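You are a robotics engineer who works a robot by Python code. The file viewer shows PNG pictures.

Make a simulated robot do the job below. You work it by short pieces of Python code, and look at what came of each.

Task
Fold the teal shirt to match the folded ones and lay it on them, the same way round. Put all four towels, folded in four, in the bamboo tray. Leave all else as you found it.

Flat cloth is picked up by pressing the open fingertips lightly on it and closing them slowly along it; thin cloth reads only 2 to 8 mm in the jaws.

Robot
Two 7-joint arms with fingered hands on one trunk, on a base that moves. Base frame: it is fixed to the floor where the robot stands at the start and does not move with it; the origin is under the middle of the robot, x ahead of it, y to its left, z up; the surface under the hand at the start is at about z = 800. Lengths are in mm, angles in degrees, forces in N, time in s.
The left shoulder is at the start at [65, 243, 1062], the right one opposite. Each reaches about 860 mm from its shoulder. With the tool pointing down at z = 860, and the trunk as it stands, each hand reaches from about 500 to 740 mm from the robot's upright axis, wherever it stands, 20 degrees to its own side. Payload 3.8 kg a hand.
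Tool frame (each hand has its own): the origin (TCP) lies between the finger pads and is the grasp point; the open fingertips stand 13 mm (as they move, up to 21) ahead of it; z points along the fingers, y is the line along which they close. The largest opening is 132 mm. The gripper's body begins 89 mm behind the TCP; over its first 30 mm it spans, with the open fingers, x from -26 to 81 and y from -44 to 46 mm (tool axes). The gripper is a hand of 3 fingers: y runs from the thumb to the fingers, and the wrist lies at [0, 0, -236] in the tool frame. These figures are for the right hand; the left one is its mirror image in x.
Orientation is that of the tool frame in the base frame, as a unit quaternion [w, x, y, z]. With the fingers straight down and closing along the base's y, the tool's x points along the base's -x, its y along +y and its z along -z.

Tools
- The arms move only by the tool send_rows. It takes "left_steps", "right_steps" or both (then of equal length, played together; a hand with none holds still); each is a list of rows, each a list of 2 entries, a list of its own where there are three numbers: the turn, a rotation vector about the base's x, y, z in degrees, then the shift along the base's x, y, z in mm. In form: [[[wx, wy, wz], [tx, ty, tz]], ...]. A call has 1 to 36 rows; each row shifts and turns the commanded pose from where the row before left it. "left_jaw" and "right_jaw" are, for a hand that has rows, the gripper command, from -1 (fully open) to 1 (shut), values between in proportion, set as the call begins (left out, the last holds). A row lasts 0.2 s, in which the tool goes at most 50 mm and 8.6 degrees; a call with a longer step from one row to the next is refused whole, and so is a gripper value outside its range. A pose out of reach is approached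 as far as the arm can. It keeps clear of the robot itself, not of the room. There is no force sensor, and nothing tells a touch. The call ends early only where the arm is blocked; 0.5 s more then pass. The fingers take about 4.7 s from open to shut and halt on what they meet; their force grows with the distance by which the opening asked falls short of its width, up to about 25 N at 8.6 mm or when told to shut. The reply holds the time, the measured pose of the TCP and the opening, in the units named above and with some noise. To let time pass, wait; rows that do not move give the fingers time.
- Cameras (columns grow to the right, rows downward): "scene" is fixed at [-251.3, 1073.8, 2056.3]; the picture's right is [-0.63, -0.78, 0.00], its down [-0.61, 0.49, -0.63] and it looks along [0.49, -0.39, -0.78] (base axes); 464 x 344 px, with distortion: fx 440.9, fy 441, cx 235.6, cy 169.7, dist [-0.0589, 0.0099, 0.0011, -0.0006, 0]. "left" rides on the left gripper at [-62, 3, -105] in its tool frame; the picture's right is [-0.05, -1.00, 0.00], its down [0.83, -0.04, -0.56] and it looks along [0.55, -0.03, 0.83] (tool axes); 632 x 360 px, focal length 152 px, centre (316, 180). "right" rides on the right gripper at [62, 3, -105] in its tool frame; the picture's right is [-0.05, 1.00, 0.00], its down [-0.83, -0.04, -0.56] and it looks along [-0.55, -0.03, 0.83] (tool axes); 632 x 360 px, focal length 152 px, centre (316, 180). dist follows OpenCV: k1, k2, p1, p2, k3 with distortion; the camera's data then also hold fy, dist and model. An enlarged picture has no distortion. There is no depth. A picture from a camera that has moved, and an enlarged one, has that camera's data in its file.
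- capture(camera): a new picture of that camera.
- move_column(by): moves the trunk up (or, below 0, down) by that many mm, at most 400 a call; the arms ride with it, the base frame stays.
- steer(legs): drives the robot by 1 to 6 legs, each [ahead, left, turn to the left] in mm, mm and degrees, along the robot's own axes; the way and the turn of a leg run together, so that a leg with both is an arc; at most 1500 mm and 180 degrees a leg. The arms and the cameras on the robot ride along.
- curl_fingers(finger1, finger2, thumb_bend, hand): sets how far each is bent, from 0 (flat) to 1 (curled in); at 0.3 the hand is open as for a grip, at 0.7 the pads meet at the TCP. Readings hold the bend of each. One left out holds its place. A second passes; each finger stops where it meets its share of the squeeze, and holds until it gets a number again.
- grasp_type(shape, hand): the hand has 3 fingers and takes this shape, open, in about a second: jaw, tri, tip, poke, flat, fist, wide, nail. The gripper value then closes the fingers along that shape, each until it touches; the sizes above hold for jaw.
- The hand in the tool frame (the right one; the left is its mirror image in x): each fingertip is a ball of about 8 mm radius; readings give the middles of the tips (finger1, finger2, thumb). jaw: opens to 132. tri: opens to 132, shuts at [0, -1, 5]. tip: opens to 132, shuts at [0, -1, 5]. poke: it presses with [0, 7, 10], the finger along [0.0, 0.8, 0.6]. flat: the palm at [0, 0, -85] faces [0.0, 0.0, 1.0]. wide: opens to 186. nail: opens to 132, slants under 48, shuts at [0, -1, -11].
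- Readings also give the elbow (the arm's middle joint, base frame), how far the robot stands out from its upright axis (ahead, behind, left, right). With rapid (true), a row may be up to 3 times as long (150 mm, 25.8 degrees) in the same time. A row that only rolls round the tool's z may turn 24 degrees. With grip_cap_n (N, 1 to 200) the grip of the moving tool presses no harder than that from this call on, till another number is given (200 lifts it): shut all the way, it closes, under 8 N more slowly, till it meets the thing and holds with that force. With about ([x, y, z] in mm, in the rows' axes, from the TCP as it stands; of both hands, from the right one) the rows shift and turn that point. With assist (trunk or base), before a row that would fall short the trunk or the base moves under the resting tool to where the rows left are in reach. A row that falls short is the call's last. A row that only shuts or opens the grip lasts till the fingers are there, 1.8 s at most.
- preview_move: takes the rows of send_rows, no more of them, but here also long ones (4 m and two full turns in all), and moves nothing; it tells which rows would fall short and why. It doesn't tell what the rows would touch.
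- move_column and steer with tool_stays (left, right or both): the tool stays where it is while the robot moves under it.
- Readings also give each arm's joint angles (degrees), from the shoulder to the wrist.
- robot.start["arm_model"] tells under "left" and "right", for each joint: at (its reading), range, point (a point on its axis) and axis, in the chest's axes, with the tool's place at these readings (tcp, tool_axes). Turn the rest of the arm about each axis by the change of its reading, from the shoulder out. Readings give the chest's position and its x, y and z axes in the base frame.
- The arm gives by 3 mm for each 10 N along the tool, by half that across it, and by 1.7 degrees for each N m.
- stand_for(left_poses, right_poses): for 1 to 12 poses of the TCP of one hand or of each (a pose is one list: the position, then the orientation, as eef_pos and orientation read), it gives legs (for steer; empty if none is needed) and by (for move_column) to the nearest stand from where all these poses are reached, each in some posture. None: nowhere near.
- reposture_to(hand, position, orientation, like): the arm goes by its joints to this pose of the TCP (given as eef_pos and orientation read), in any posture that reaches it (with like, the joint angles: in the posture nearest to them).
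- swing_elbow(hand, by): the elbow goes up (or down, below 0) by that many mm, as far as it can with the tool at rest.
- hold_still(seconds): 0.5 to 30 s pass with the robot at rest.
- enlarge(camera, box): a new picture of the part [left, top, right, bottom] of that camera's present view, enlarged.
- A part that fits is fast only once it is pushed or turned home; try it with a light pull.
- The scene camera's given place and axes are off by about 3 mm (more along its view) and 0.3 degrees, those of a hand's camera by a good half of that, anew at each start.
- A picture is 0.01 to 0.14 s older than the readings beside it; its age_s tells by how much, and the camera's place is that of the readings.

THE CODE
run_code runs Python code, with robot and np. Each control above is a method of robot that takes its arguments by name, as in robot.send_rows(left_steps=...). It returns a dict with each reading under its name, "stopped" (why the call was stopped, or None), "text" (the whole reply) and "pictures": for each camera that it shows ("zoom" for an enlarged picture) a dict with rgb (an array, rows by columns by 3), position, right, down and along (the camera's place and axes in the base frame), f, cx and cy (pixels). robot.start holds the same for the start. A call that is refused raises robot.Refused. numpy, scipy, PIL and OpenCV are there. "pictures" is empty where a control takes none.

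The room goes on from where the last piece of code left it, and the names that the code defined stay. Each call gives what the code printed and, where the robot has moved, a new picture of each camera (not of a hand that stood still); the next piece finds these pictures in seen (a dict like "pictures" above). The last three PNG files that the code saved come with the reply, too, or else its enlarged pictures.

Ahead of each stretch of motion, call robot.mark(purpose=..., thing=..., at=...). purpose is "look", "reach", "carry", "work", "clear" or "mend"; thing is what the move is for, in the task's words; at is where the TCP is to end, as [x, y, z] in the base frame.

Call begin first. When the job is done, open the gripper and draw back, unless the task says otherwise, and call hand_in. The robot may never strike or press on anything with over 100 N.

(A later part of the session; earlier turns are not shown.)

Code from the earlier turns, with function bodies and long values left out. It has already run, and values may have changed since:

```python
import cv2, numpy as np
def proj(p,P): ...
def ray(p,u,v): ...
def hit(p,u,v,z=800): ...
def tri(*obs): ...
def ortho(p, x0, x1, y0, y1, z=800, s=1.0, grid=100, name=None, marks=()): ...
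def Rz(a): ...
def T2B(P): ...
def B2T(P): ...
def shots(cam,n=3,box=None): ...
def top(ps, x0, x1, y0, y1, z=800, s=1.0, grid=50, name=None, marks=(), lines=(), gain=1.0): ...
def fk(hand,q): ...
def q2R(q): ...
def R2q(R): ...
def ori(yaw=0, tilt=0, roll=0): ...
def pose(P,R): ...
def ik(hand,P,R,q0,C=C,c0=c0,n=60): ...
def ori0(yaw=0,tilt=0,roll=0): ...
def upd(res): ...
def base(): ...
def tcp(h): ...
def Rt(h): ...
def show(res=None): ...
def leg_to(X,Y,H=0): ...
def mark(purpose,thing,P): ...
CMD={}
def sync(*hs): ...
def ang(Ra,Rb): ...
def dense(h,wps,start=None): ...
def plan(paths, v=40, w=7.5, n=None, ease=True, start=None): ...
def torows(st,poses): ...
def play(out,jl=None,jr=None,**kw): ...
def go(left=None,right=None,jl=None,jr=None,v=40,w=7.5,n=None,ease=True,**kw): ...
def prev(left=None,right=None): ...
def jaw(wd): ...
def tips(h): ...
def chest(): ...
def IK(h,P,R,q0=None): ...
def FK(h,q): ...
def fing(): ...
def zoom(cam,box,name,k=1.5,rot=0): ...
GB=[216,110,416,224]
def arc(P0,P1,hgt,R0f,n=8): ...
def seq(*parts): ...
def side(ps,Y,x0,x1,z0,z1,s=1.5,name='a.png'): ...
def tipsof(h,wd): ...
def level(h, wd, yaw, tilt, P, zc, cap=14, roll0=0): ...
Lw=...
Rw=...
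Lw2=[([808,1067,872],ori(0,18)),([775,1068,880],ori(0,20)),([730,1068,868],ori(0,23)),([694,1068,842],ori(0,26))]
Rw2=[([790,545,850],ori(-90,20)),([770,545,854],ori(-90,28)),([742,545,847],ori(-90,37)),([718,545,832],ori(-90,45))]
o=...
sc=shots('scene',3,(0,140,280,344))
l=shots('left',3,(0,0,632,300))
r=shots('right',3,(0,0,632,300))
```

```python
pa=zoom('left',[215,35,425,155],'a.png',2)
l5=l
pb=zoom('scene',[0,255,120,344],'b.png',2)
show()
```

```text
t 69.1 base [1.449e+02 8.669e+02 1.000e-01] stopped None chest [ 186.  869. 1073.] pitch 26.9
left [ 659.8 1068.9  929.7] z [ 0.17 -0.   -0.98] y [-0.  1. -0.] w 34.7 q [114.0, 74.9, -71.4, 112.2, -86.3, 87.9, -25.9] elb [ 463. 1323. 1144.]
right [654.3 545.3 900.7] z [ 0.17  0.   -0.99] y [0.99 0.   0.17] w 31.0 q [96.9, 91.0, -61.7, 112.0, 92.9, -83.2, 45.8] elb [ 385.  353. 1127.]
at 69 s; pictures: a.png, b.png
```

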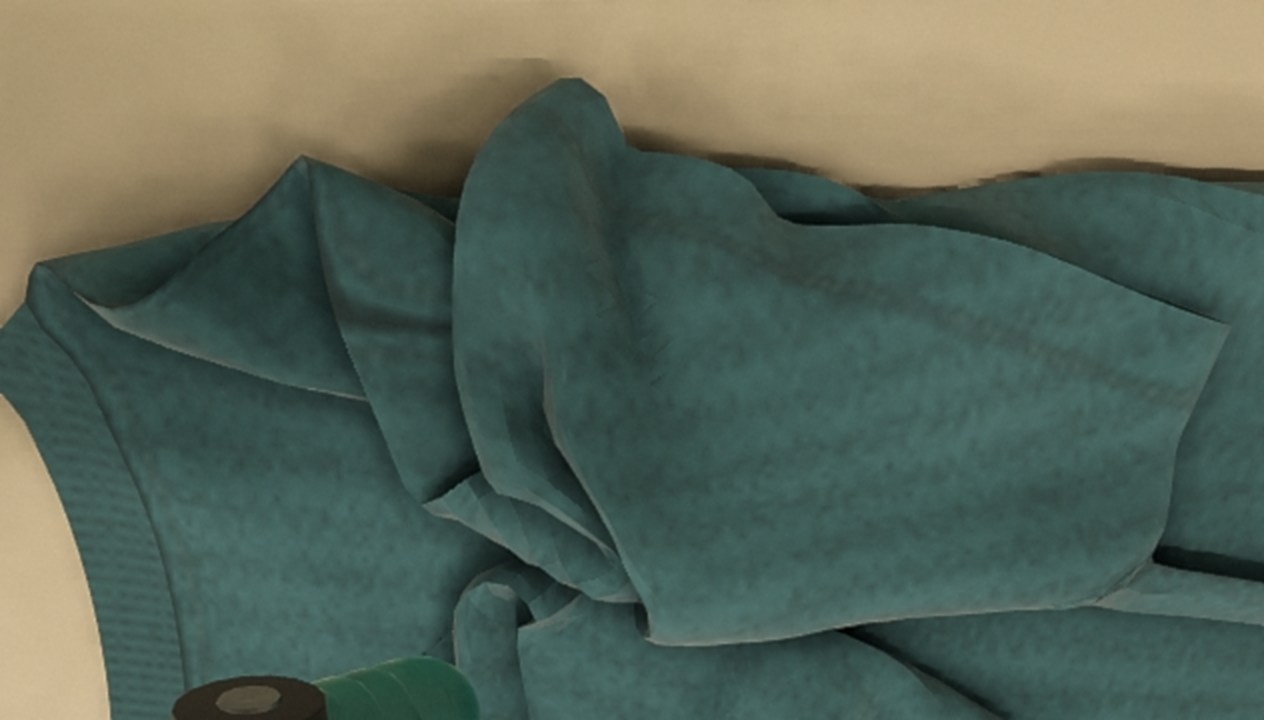

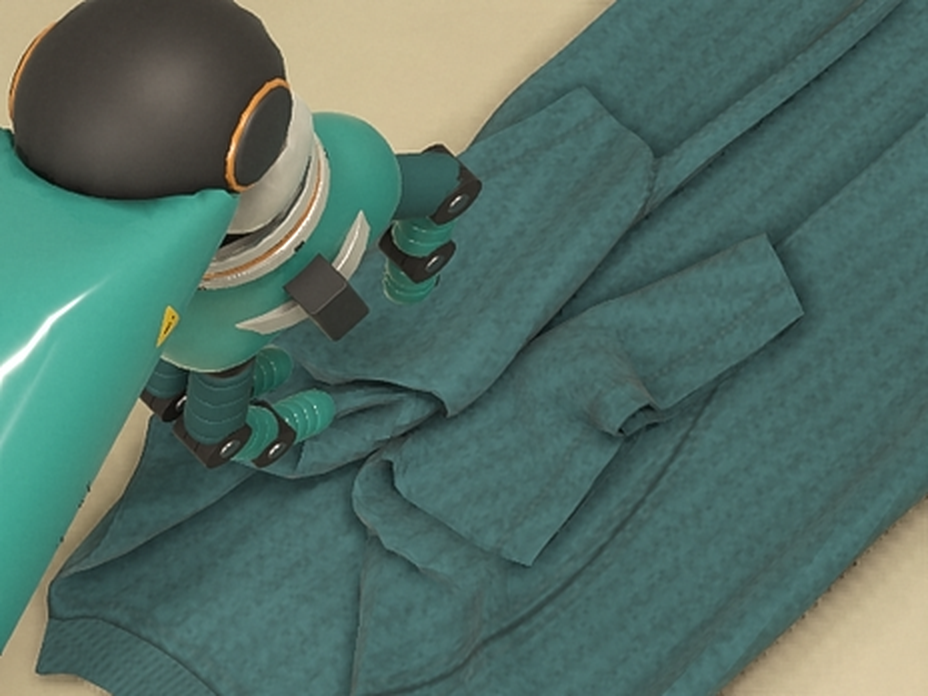

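```python
mark('mend','teal shirt',[750,1085,828])
go(left=[([742,1085,880],ori(0,2)),([750,1085,845],ori(0,0)),([750,1085,828],ori(0,0))],n=8)
_=zoom('left',GB,'a.png')
go(left=[([750,1085,827],ori(0,0))],jl=1,n=6,ease=False)
fing()
_=zoom('left',GB,'b.png')
```

```text
rows 8 err {'left': [-0.3, 0.0, -0.3, np.float64(0.2)]} w 34.7 31.0 stopped None
rows 6 err {'left': [-0.4, -0.1, 0.3, np.float64(0.2)]} w 0.0 31.0 stopped None
left [[-11.5, 7.4, 7.2], [11.3, 5.3, 6.5], [-0.4, -8.7, 5.2]] [0.7, 0.7, 0.7] tipz [820.1 820.8 822.1]
right [[12.2, 22.5, 4.9], [-11.1, 23.1, 4.8], [0.4, -23.7, 3.8]] [0.61, 0.61, 0.61] tipz [899.5 899.7 892.5]
at 73 s; pictures: scene, left, a.png, b.png
```

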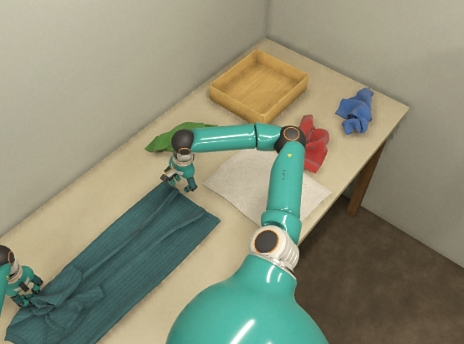

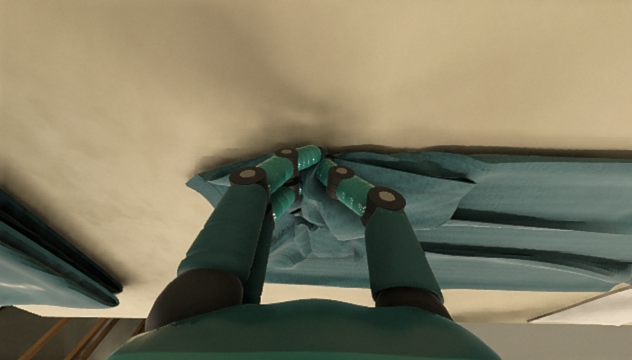

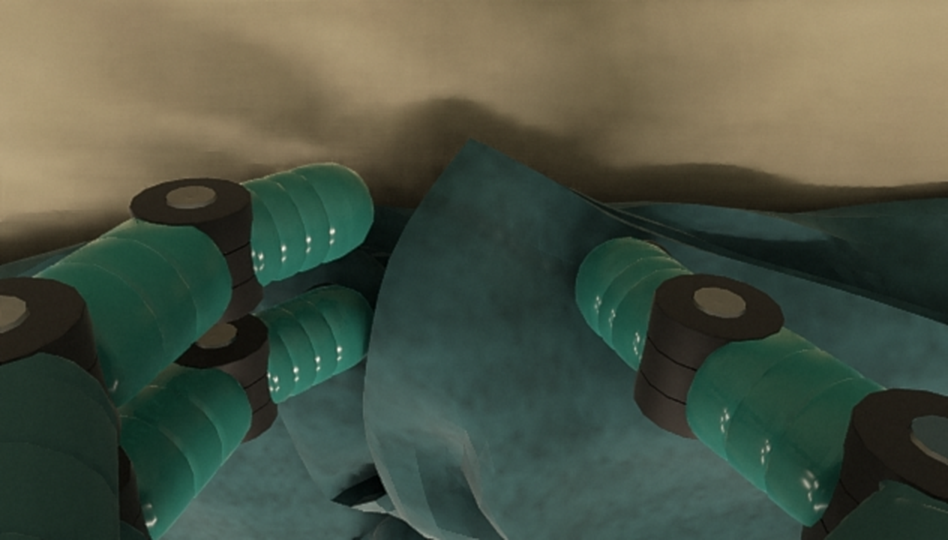

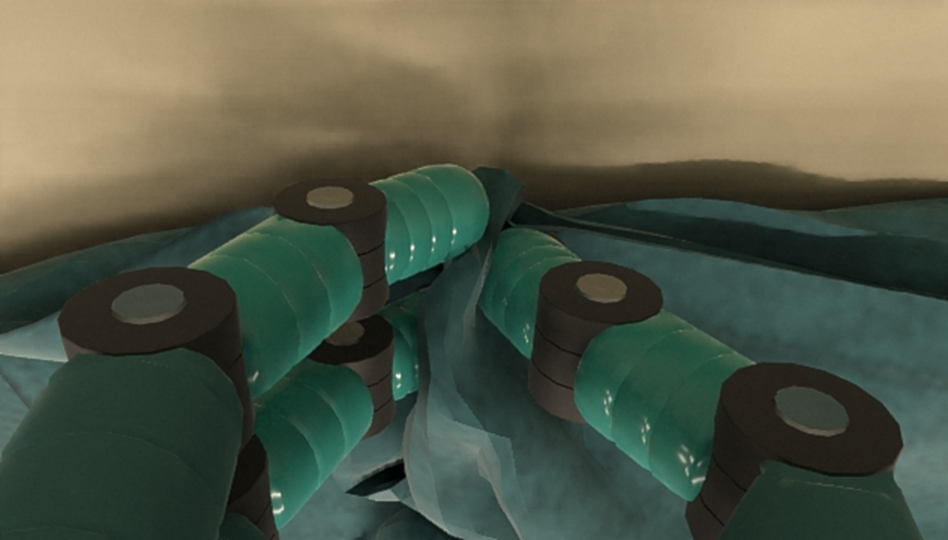

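```python
mark('mend','teal shirt',[566,1052,842])
go(left=[([738,1076,866],ori(0,4)),([690,1062,893],ori(0,10)),([630,1055,882],ori(0,15)),([588,1052,858],ori(0,18)),([566,1052,842],ori(0,20))],v=28)
fing()
l=shots('left',3,(0,0,632,300))
_=top(l,450,850,800,1300,z=808,s=2,name='a.png')
_=zoom('scene',[0,225,160,344],'b.png',2)
```

```text
rows 11 err {'left': [-0.0, -0.0, 0.2, np.float64(0.5)]} w 0.0 31.0 stopped None
left [[-12.4, 4.1, 6.6], [11.9, 4.6, 6.7], [0.2, -7.4, 5.2]] [0.71, 0.71, 0.7] tipz [840.2 831.8 837.3]
right [[12.2, 22.5, 4.9], [-11.1, 23.1, 4.8], [0.4, -23.7, 3.8]] [0.61, 0.61, 0.61] tipz [899.5 899.7 892.5]
at 77 s; pictures: scene, left, a.png, b.png
```

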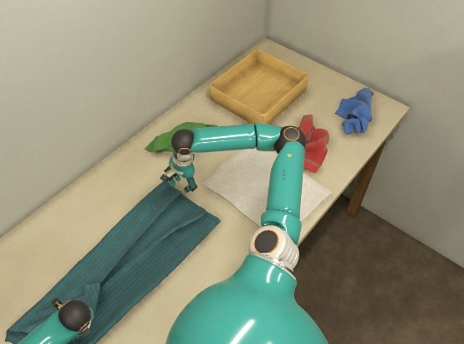

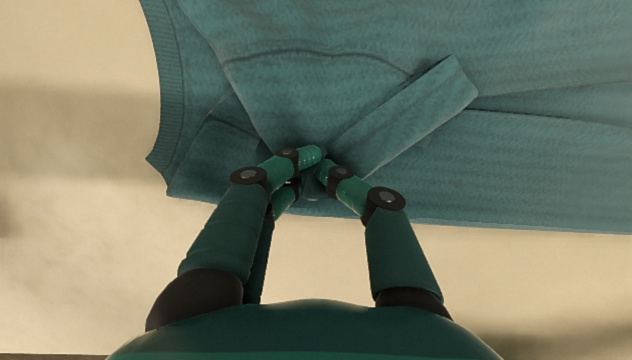

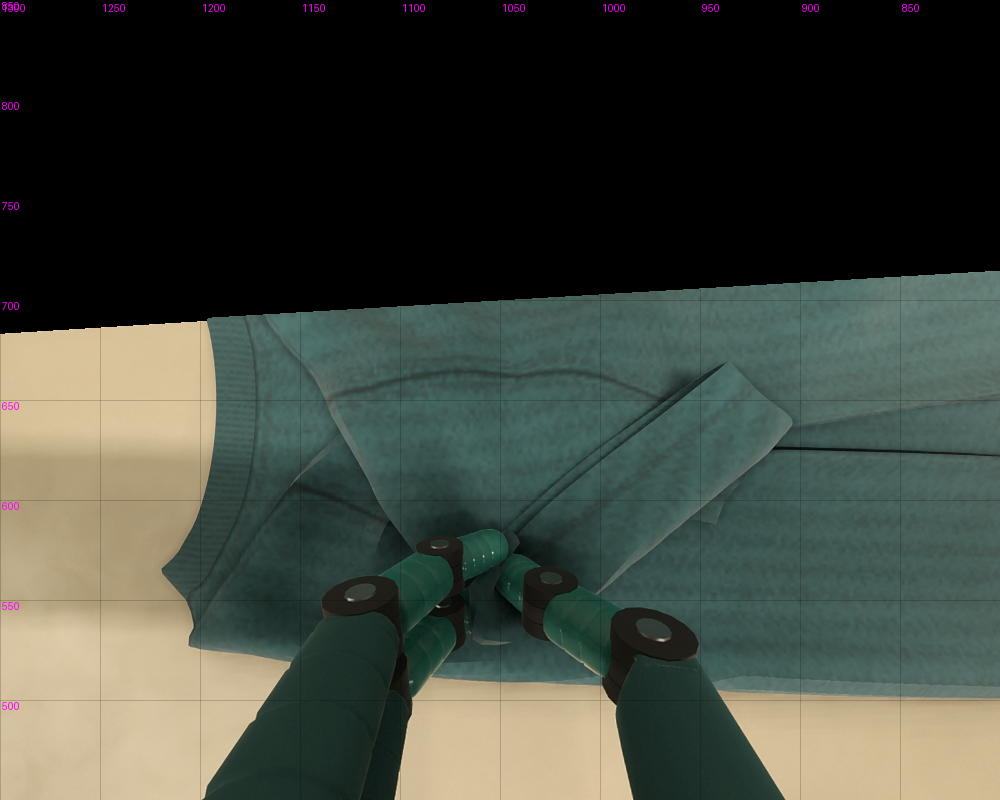

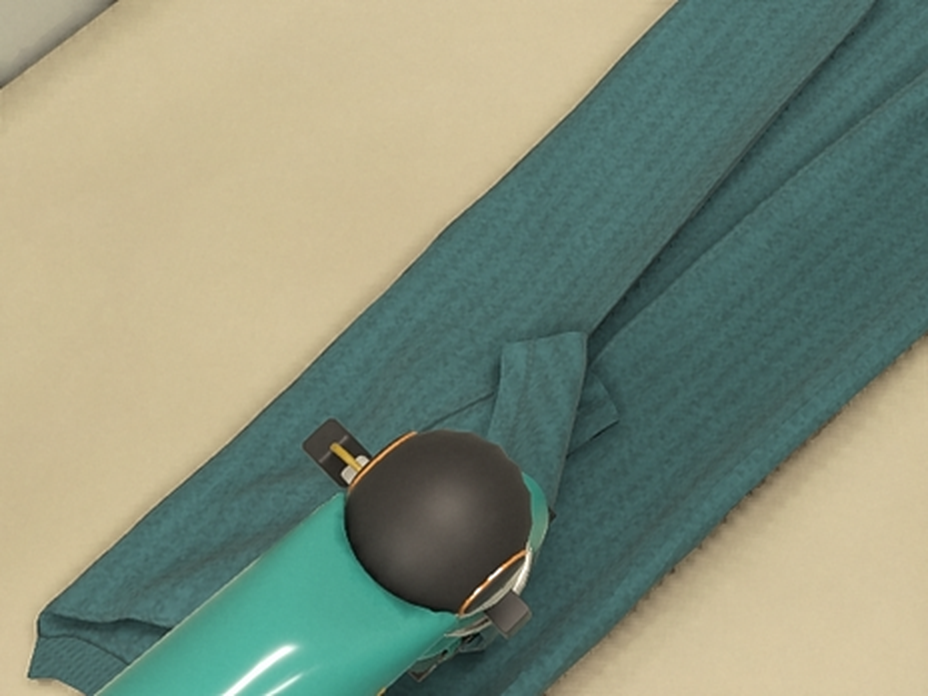

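```python
sc=shots('scene',3,(0,140,280,344))
_=top(sc,400,950,450,1300,z=805,s=1.5,name='a.png')
```

```text
at 77 s; pictures: a.png
```

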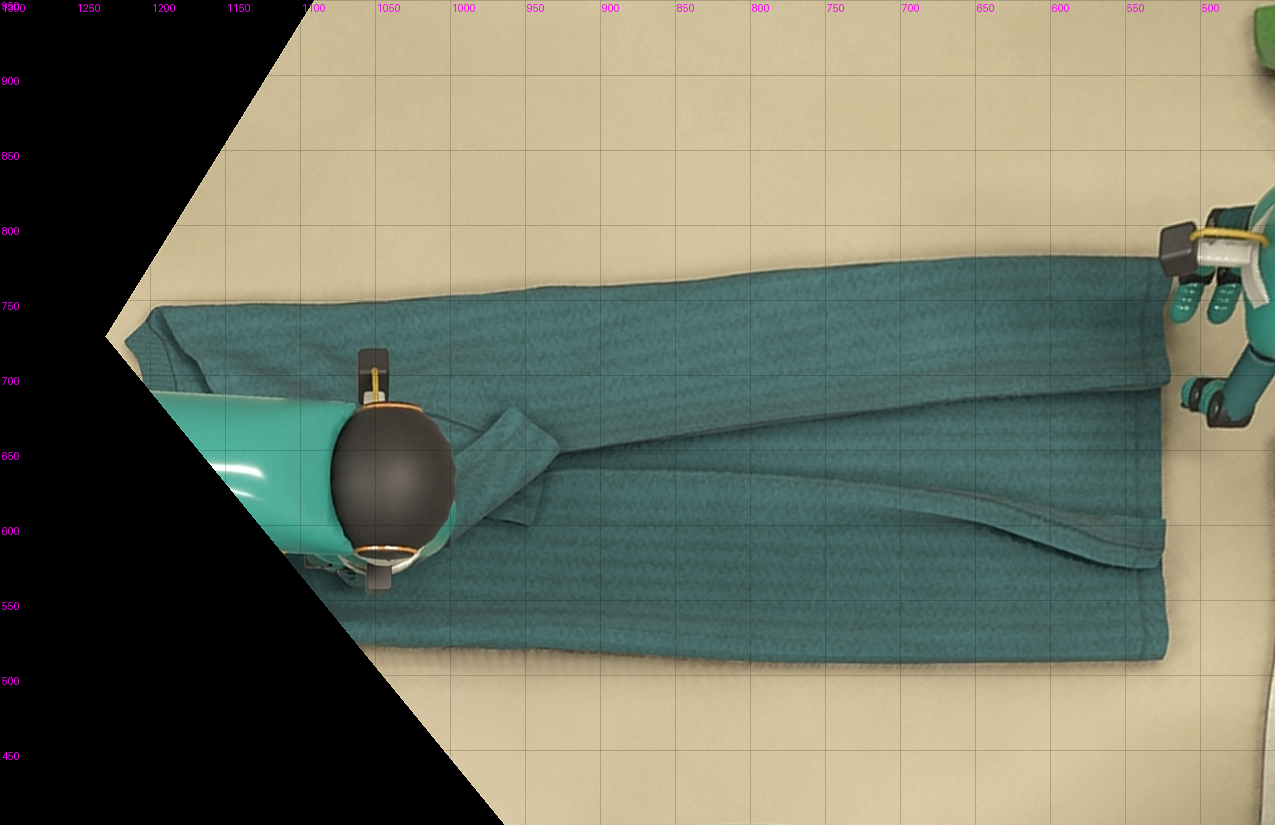

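```python
mark('mend','teal shirt',[640,1052,846])
A=[([590,1052,880],ori(0,18)),([650,1052,958],ori(0,16)),([720,1052,1008],ori(0,14)),([790,1052,1018],ori(0,14)),([845,1052,995],ori(0,16)),([866,1052,955],ori(0,18))]
B=[([820,1052,958],ori(0,19)),([768,1052,955],ori(0,21)),([716,1052,924],ori(0,24)),([672,1052,884],ori(0,27)),([642,1052,846],ori(0,30))]
prev(left=A+B)
play(seq(({'left':A},dict(v=34)),({'left':B},dict(v=28))))
fing()
sc=shots('scene',3,(0,140,280,344));l=shots('left',3,(0,0,632,300))
_=top(sc,400,950,450,1300,z=805,s=1.5,name='a.png')
_=top(l,450,850,800,1300,z=808,s=2,name='b.png')
```

```text
every row is in reach
left fingertips at the last pose, as now bent (base frame): [[425.0, 1168.0, 847.0], [405.0, 1164.0, 834.0], [416.0, 1155.0, 842.0]]
rows 26 err {'left': [-1.0, -0.2, 0.7, np.float64(0.4)]} w 0.0 31.0 stopped None
left [[-12.4, 4.1, 6.6], [11.9, 4.6, 6.7], [0.2, -7.4, 5.2]] [0.71, 0.71, 0.7] tipz [847.1 835.  842.1]
right [[12.2, 22.5, 4.9], [-11.1, 23.1, 4.8], [0.4, -23.7, 3.8]] [0.61, 0.61, 0.61] tipz [899.6 899.7 892.7]
at 83 s; pictures: scene, left, a.png, b.png
```

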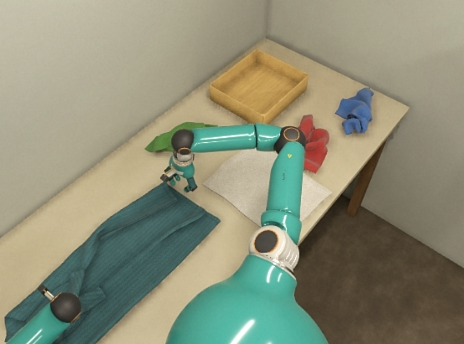

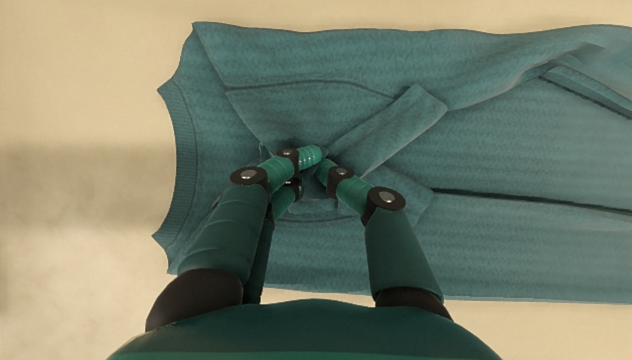

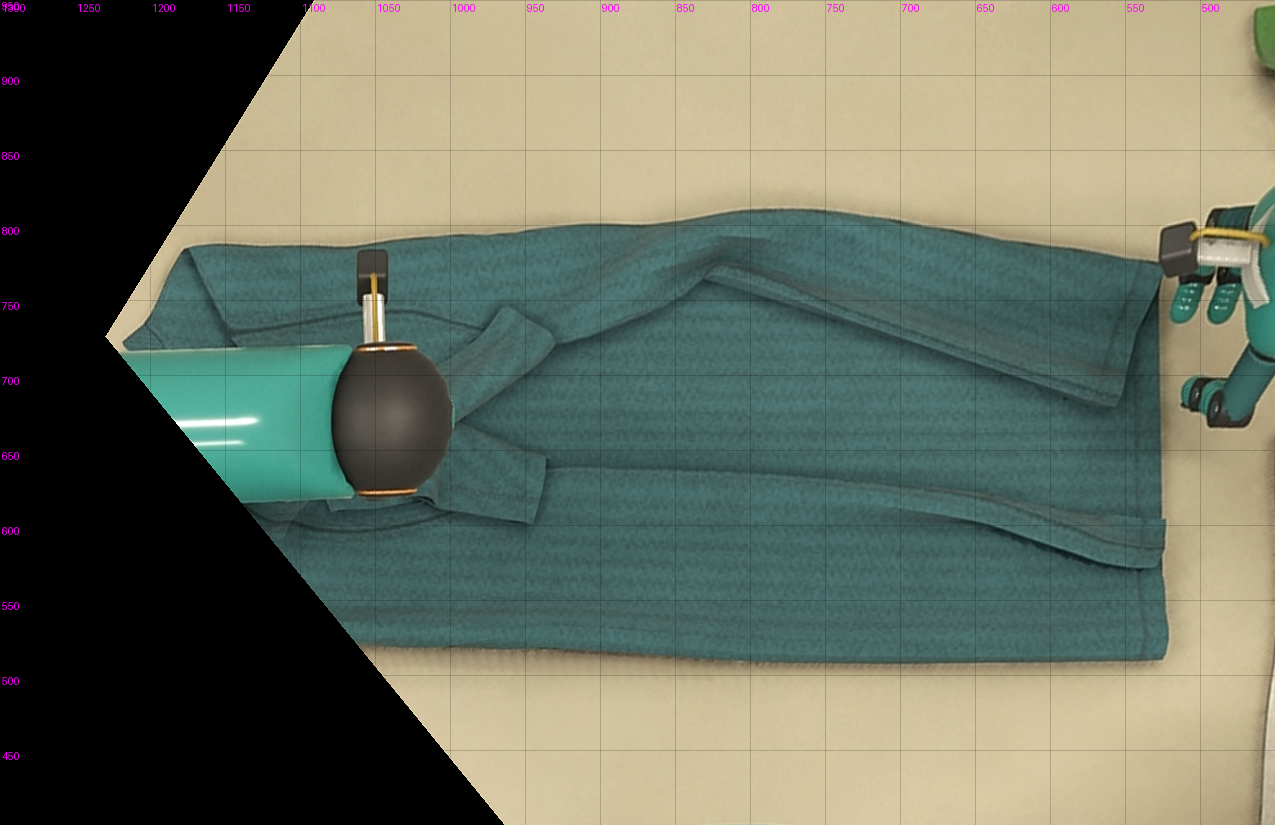

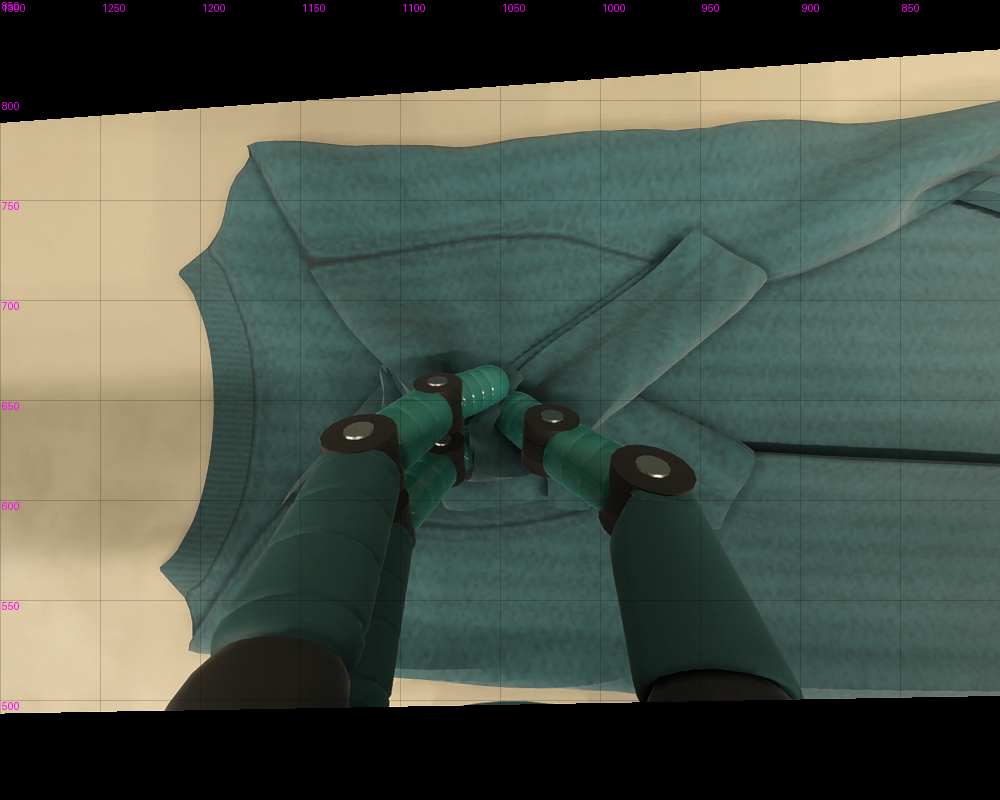

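```python
r=shots('right',3,(100,0,632,240))
_=top(r,600,820,480,680,z=806,s=4,name='a.png',grid=20)
pb=zoom('scene',[110,175,200,242],'b.png',2)
show()
```

```text
t 82.5 base [1.450e+02 8.669e+02 1.000e-01] stopped None chest [ 186.  869. 1073.] pitch 26.9
left [ 641.  1051.8  846.7] z [ 0.49 -0.   -0.87] y [ 0.  1. -0.] w 0.0 q [104.3, 76.2, -79.3, 134.3, -121.9, 76.7, -1.5] elb [ 454. 1338. 1107.]
right [654.4 545.1 900.5] z [ 0.17  0.   -0.99] y [0.99 0.   0.17] w 31.0 q [96.3, 90.9, -61.0, 112.0, 92.7, -83.4, 45.9] elb [ 385.  352. 1126.]
at 83 s; pictures: a.png, b.png
```

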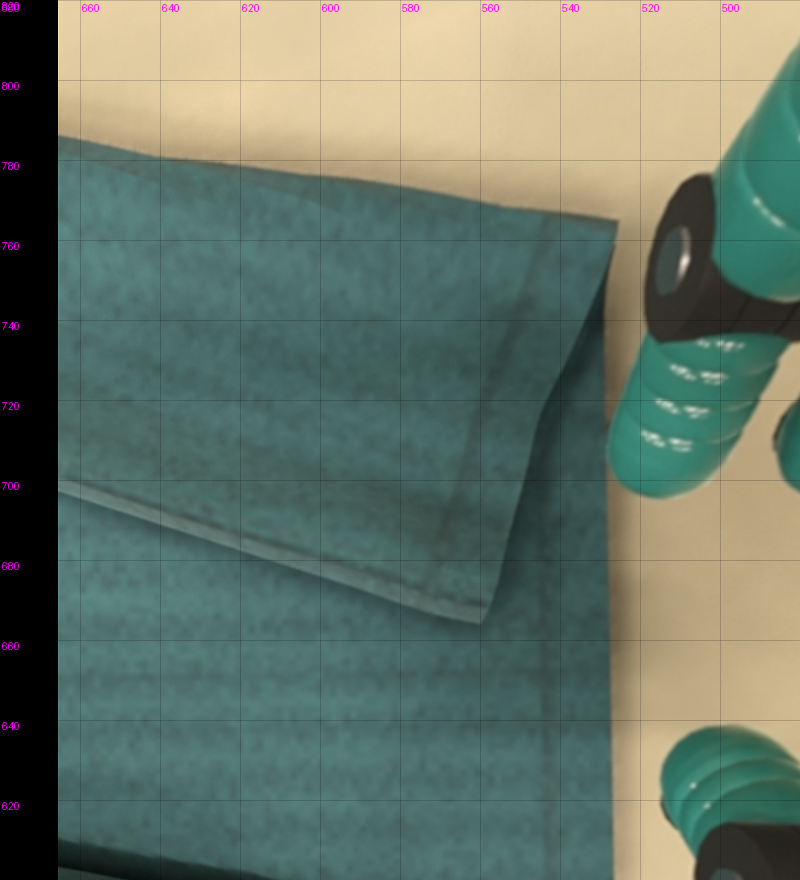

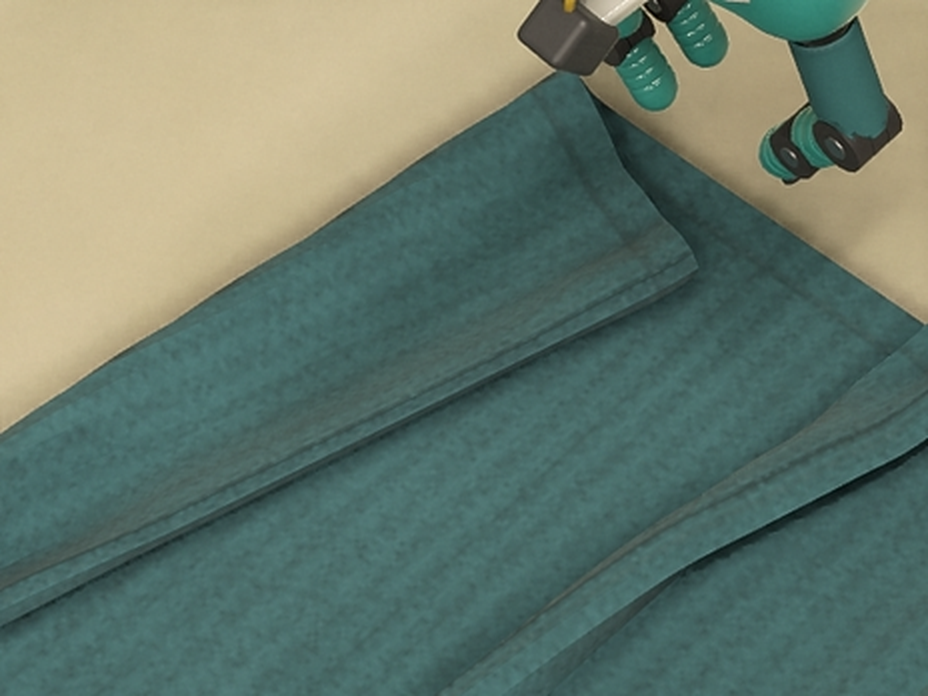

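```python
mark('mend','teal shirt',[680,582,821])
go(right=[([680,580,860],ori(-90,2)),([682,582,832],ori(-90,0)),([682,582,821.5],ori(-90,0))],n=8)
fing()
go(right=[([678,582,821.5],ori(-90,0))],jr=1,n=6,ease=False)
fing()
_=zoom('right',GB,'a.png')
```

```text
rows 8 err {'right': [-0.1, 0.0, 1.3, np.float64(0.2)]} w 0.0 31.0 stopped None
left [[-12.4, 4.1, 6.6], [11.9, 4.6, 6.7], [0.2, -7.4, 5.2]] [0.71, 0.71, 0.7] tipz [846.9 834.8 841.9]
right [[12.2, 22.5, 4.9], [-11.1, 23.1, 4.8], [0.4, -23.7, 3.8]] [0.61, 0.61, 0.61] tipz [817.9 818.  819. ]
rows 6 err {'right': [0.6, 0.0, 2.0, np.float64(0.4)]} w 0.0 0.0 stopped None
left [[-12.4, 4.1, 6.6], [11.9, 4.6, 6.7], [0.2, -7.4, 5.2]] [0.71, 0.71, 0.7] tipz [846.9 834.8 841.9]
right [[12.0, 4.8, 6.8], [-12.4, 6.1, 6.5], [-0.2, -7.7, 6.0]] [0.71, 0.7, 0.7] tipz [816.6 817.1 817.5]
at 87 s; pictures: scene, right, a.png
```

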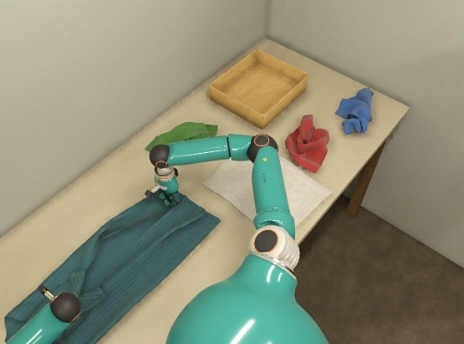

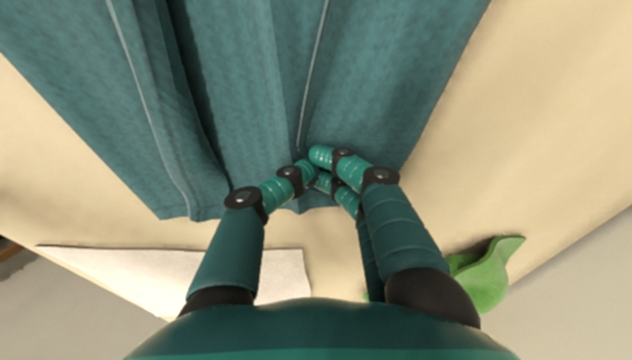

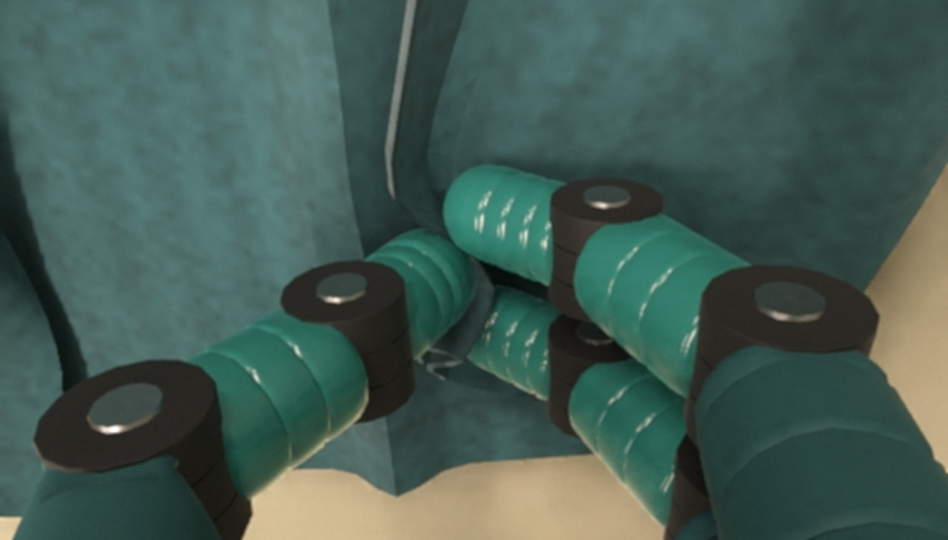

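```python
go(right=[([678,578,845],ori(-90,0))],n=3)
fing()
_=zoom('right',[166,70,466,240],'a.png')
pb=zoom('scene',[110,165,230,255],'b.png',2)
```

```text
rows 3 err {'right': [-0.8, -0.2, 0.3, np.float64(0.3)]} w 0.0 0.0 stopped None
left [[-12.4, 4.1, 6.6], [11.9, 4.6, 6.7], [0.2, -7.4, 5.2]] [0.71, 0.71, 0.7] tipz [847.  834.9 842. ]
right [[11.4, 4.2, 5.8], [-11.7, 3.0, 6.7], [0.1, -5.5, 5.4]] [0.71, 0.72, 0.7] tipz [839.5 838.7 839.9]
at 88 s; pictures: scene, right, a.png, b.png
```

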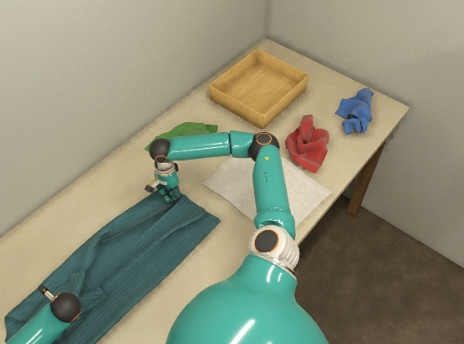

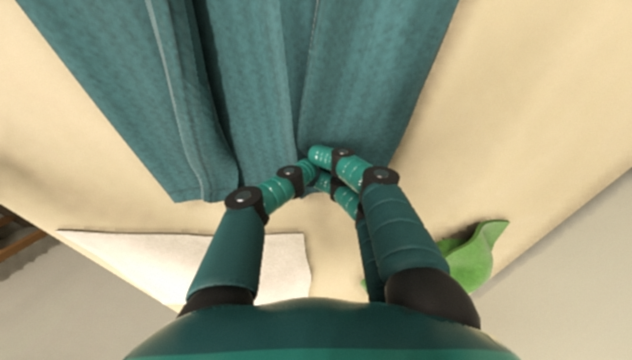

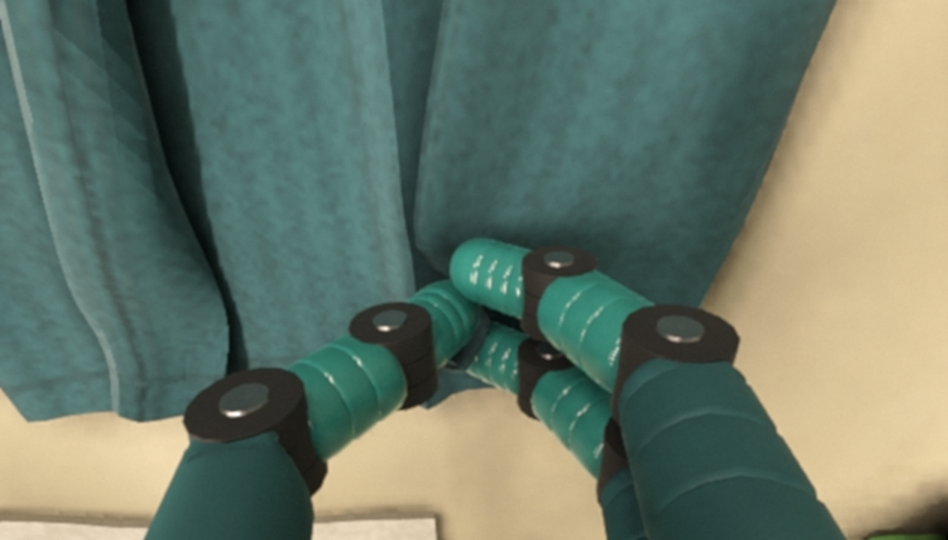

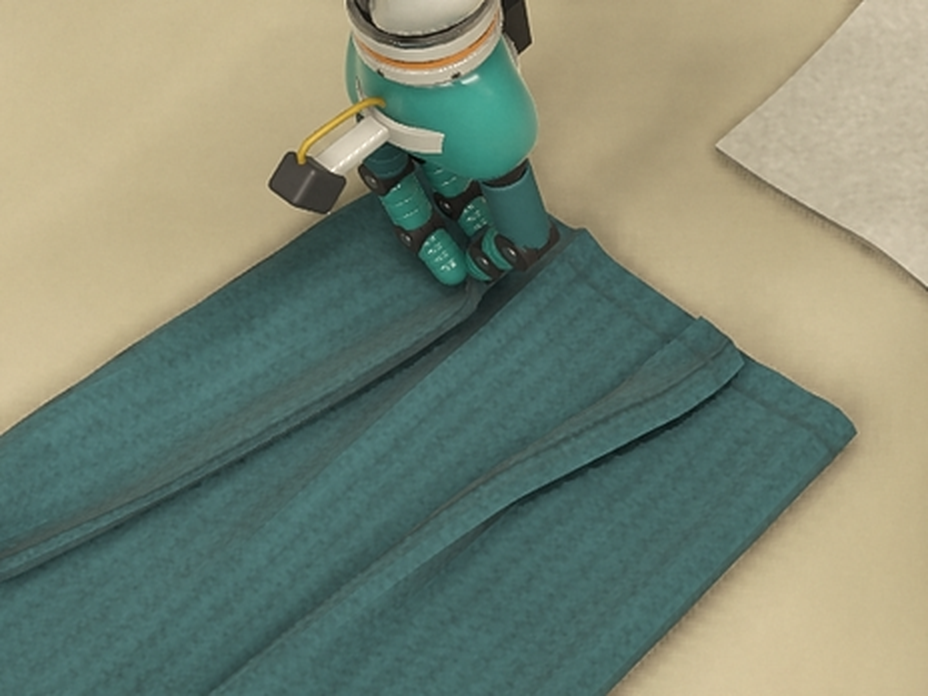

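```python
mark('mend','teal shirt',[688,543,830])
go(right=[([683,558,843],ori(-90,0)),([688,543,830],ori(-90,0))],n=5)
sc=shots('scene',3,(0,140,280,344))
_=top(sc,400,950,450,1300,z=805,s=1.5,name='a.png')
```

```text
rows 5 err {'right': [-0.2, -0.1, 1.0, np.float64(0.3)]} w 0.0 0.0 stopped None
at 90 s; pictures: scene, right, a.png
```

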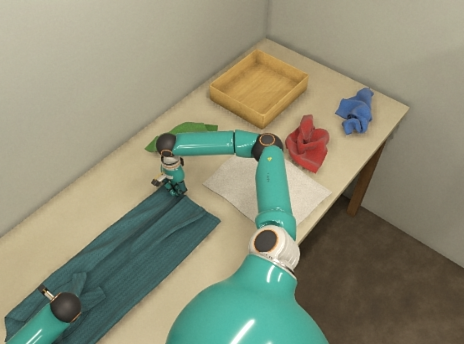

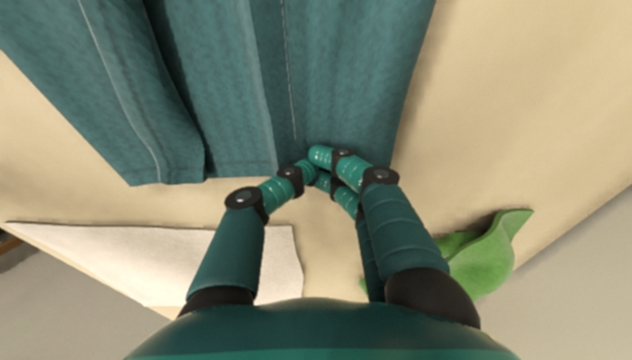

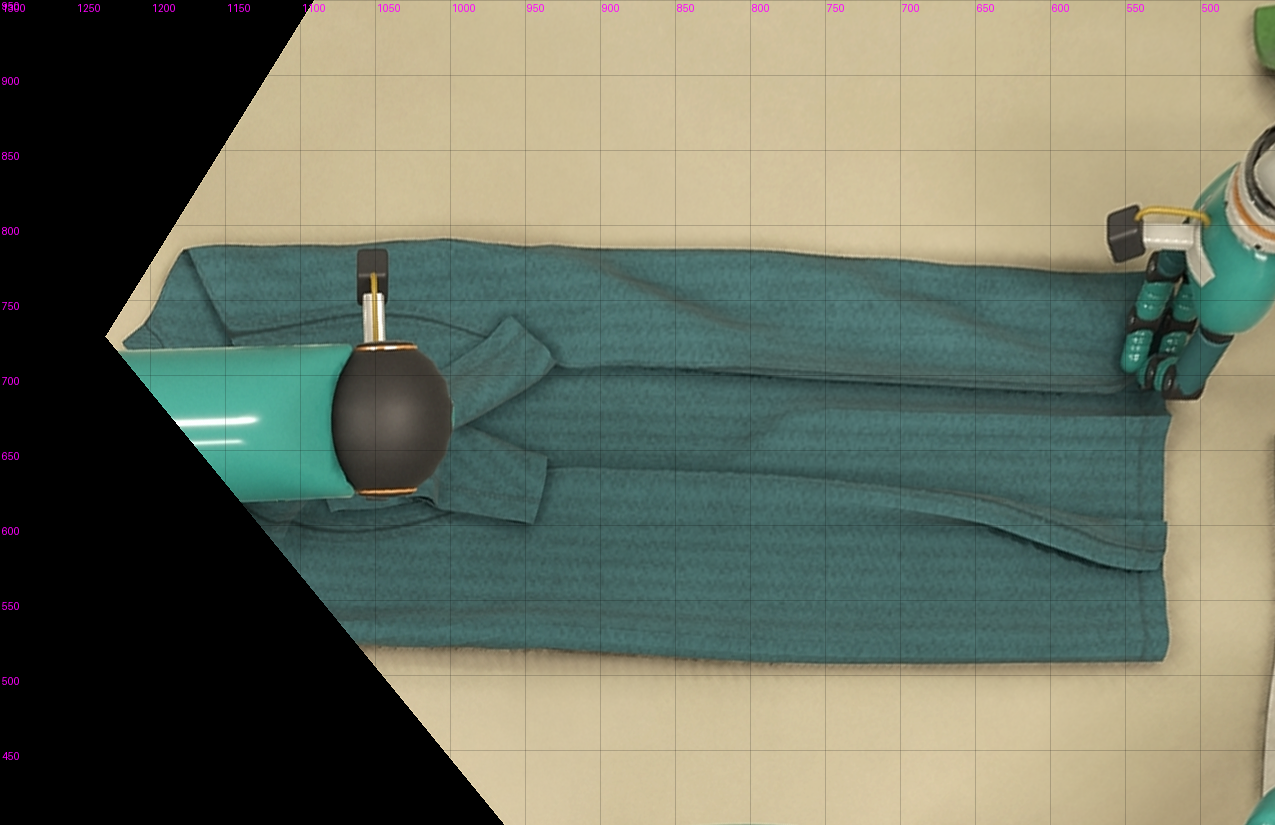

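```python
mark('clear','teal shirt',[720,830,905])
o=seq(({'left':[([640,1052,846],ori(0,30))],'right':[([688,543,830],ori(-90,0))]},dict(n=3,ease=False)),
      ({'left':[([628,1050,870],ori(0,25)),([640,1010,905],ori(0,15)),([718,828,905],ori(0,0))],'right':[([686,543,856],ori(-90,0)),([660,545,890],ori(-70,0)),([540,551,895],ori(0,0))]},dict(v=36)))
play(o,jl=jaw(36),jr=jaw(36))
l6=shots('left',3,(0,0,632,300))
mark('reach','teal shirt',[718,551,905])
res=upd(robot.steer(legs=[leg_to(145,590,0)],tool_stays='right'));show();sync()
l=shots('left',3,(0,0,632,300));r=shots('right',3,(0,0,632,300))
_=top(l6,450,850,480,1260,z=808,s=1.8,name='a.png')
_=top(l,600,830,460,700,z=806,s=3,name='b.png',marks=tips('left'))
_=top(r,460,690,460,700,z=809,s=3,name='c.png',marks=tips('right'))
```

```text
rows 18 err {'left': [-1.0, 0.1, 0.2, np.float64(0.5)], 'right': [-0.5, 0.3, 0.0, np.float64(0.2)]} w 37.8 34.4 stopped None
t 100.3 base [ 1.470e+02  5.905e+02 -2.000e-01] stopped None chest [ 186.  590. 1073.] pitch 26.9
left [716.2 548.2 904.9] z [-0.   -0.01 -1.  ] y [-0.    1.   -0.01] w 37.8 q [122.0, 27.7, -75.0, 63.4, -84.2, 93.2, -27.3] elb [ 553.  800. 1120.]
right [539.6 548.8 895.3] z [ 0. -0. -1.] y [-0.  1. -0.] w 34.4 q [112.1, 48.5, -66.1, 118.8, 96.4, -95.6, 5.4] elb [ 538.  252. 1101.]
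at 100 s; pictures: scene, right, left, a.png, b.png, c.png
```

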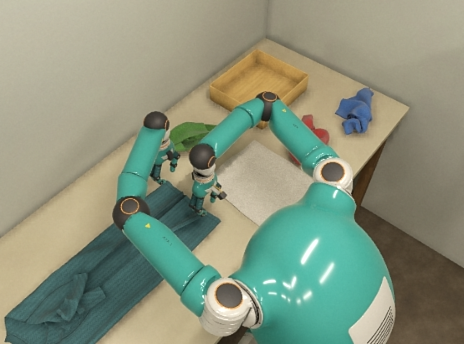

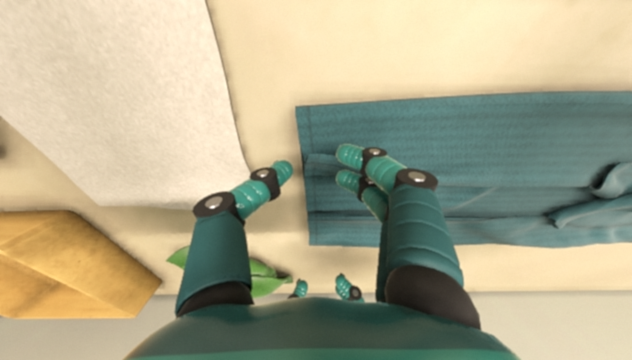

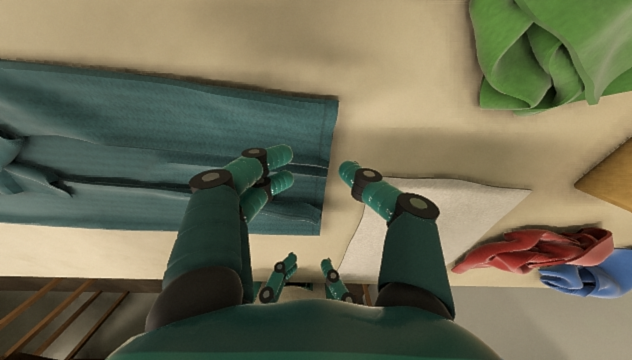

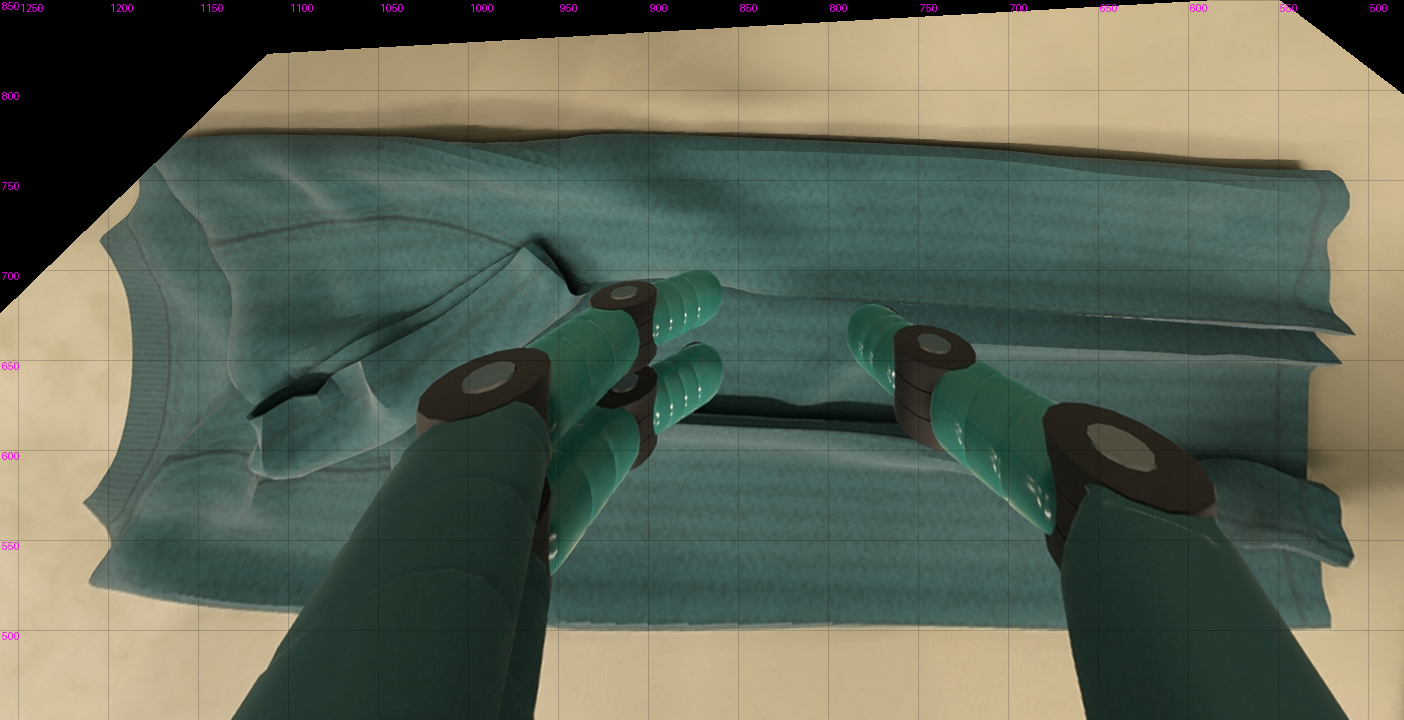

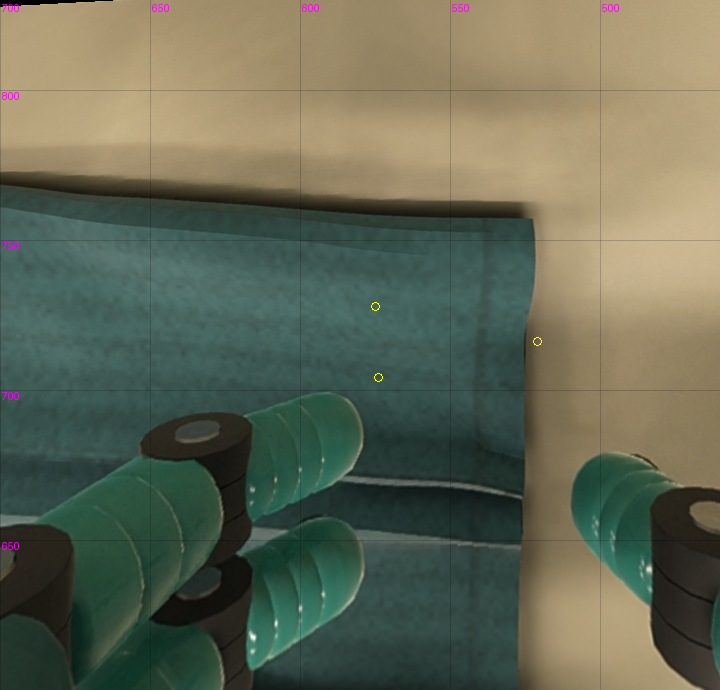

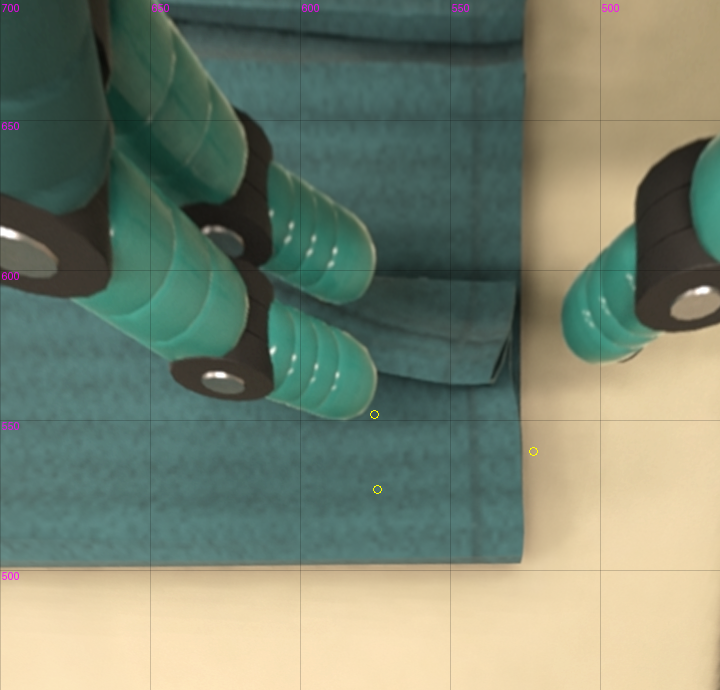

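```python
mark('reach','teal shirt',[721,561,814])
go(left=[([721,561,830],ori(0,0,1.2)),([721,561,814.5],ori(0,0,1.2))],right=[([534,561,835],ori(0,0,1)),([534,561,820],ori(0,0,1))],jl=jaw(42),jr=jaw(42),n=8)
fing()
```

```text
rows 8 err {'left': [-0.1, 0.0, 1.8, np.float64(0.4)], 'right': [0.1, 0.8, 2.2, np.float64(0.3)]} w 43.1 41.5 stopped None
left [[-12.6, 29.3, 5.4], [11.8, 28.7, 5.3], [-0.2, -30.0, 4.4]] [0.57, 0.57, 0.57] tipz [811.4 811.4 811.4]
right [[11.7, 28.7, 4.8], [-11.5, 28.4, 4.7], [0.6, -30.4, 3.8]] [0.57, 0.58, 0.57] tipz [817.9 818.1 817.8]
at 102 s; pictures: scene, right, left
```

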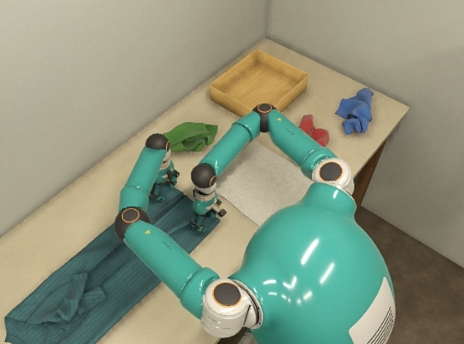

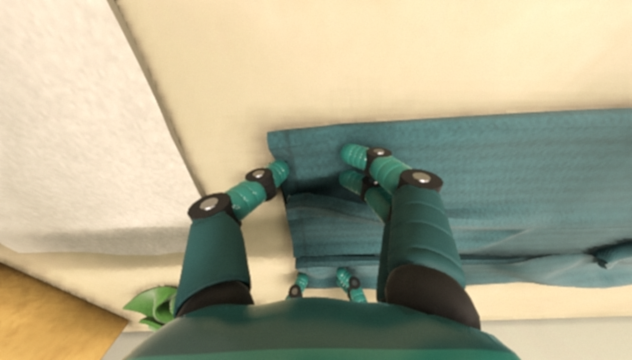

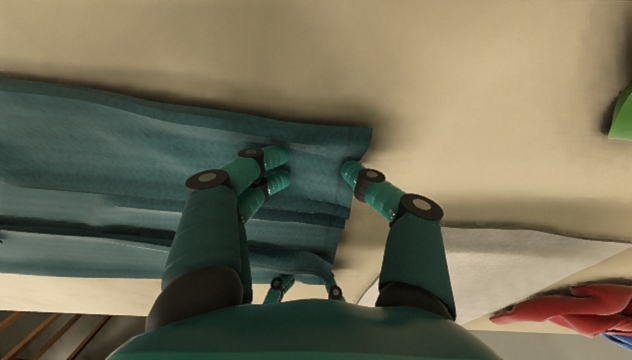

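```python
def closeon(moves,n_move=7,n=9,jl=1,jr=1):
    o={}
    for h,(P,R) in moves.items():
        p0=CMD[h][0];P=np.array(P,float)
        o[h]=[(np.r_[(p0+(P-p0)*min(1,(i+1)/n_move))[:2],P[2]],R) for i in range(n)]
    return play(o,jl=jl if 'left' in moves else None,jr=jr if 'right' in moves else None)
closeon({'left':([721,578,814],ori(0,0,1.2)),'right':([534,578,819.5],ori(0,0,1))})
fing()
_=zoom('left',GB,'a.png');_=zoom('right',GB,'b.png')
```

```text
rows 9 err {'left': [-0.0, 0.8, 3.6, np.float64(0.4)], 'right': [-0.5, 1.7, 2.6, np.float64(0.4)]} w 2.2 5.3 stopped None
left [[-12.0, 7.8, 7.2], [12.2, 6.0, 5.6], [0.1, -16.7, 4.5]] [0.7, 0.7, 0.66] tipz [810.6 812.  812.8]
right [[11.1, 4.7, 4.8], [-11.7, 2.8, 5.4], [0.4, -17.9, 4.3]] [0.71, 0.72, 0.64] tipz [817.4 816.8 817.4]
at 105 s; pictures: scene, right, left, a.png, b.png
```

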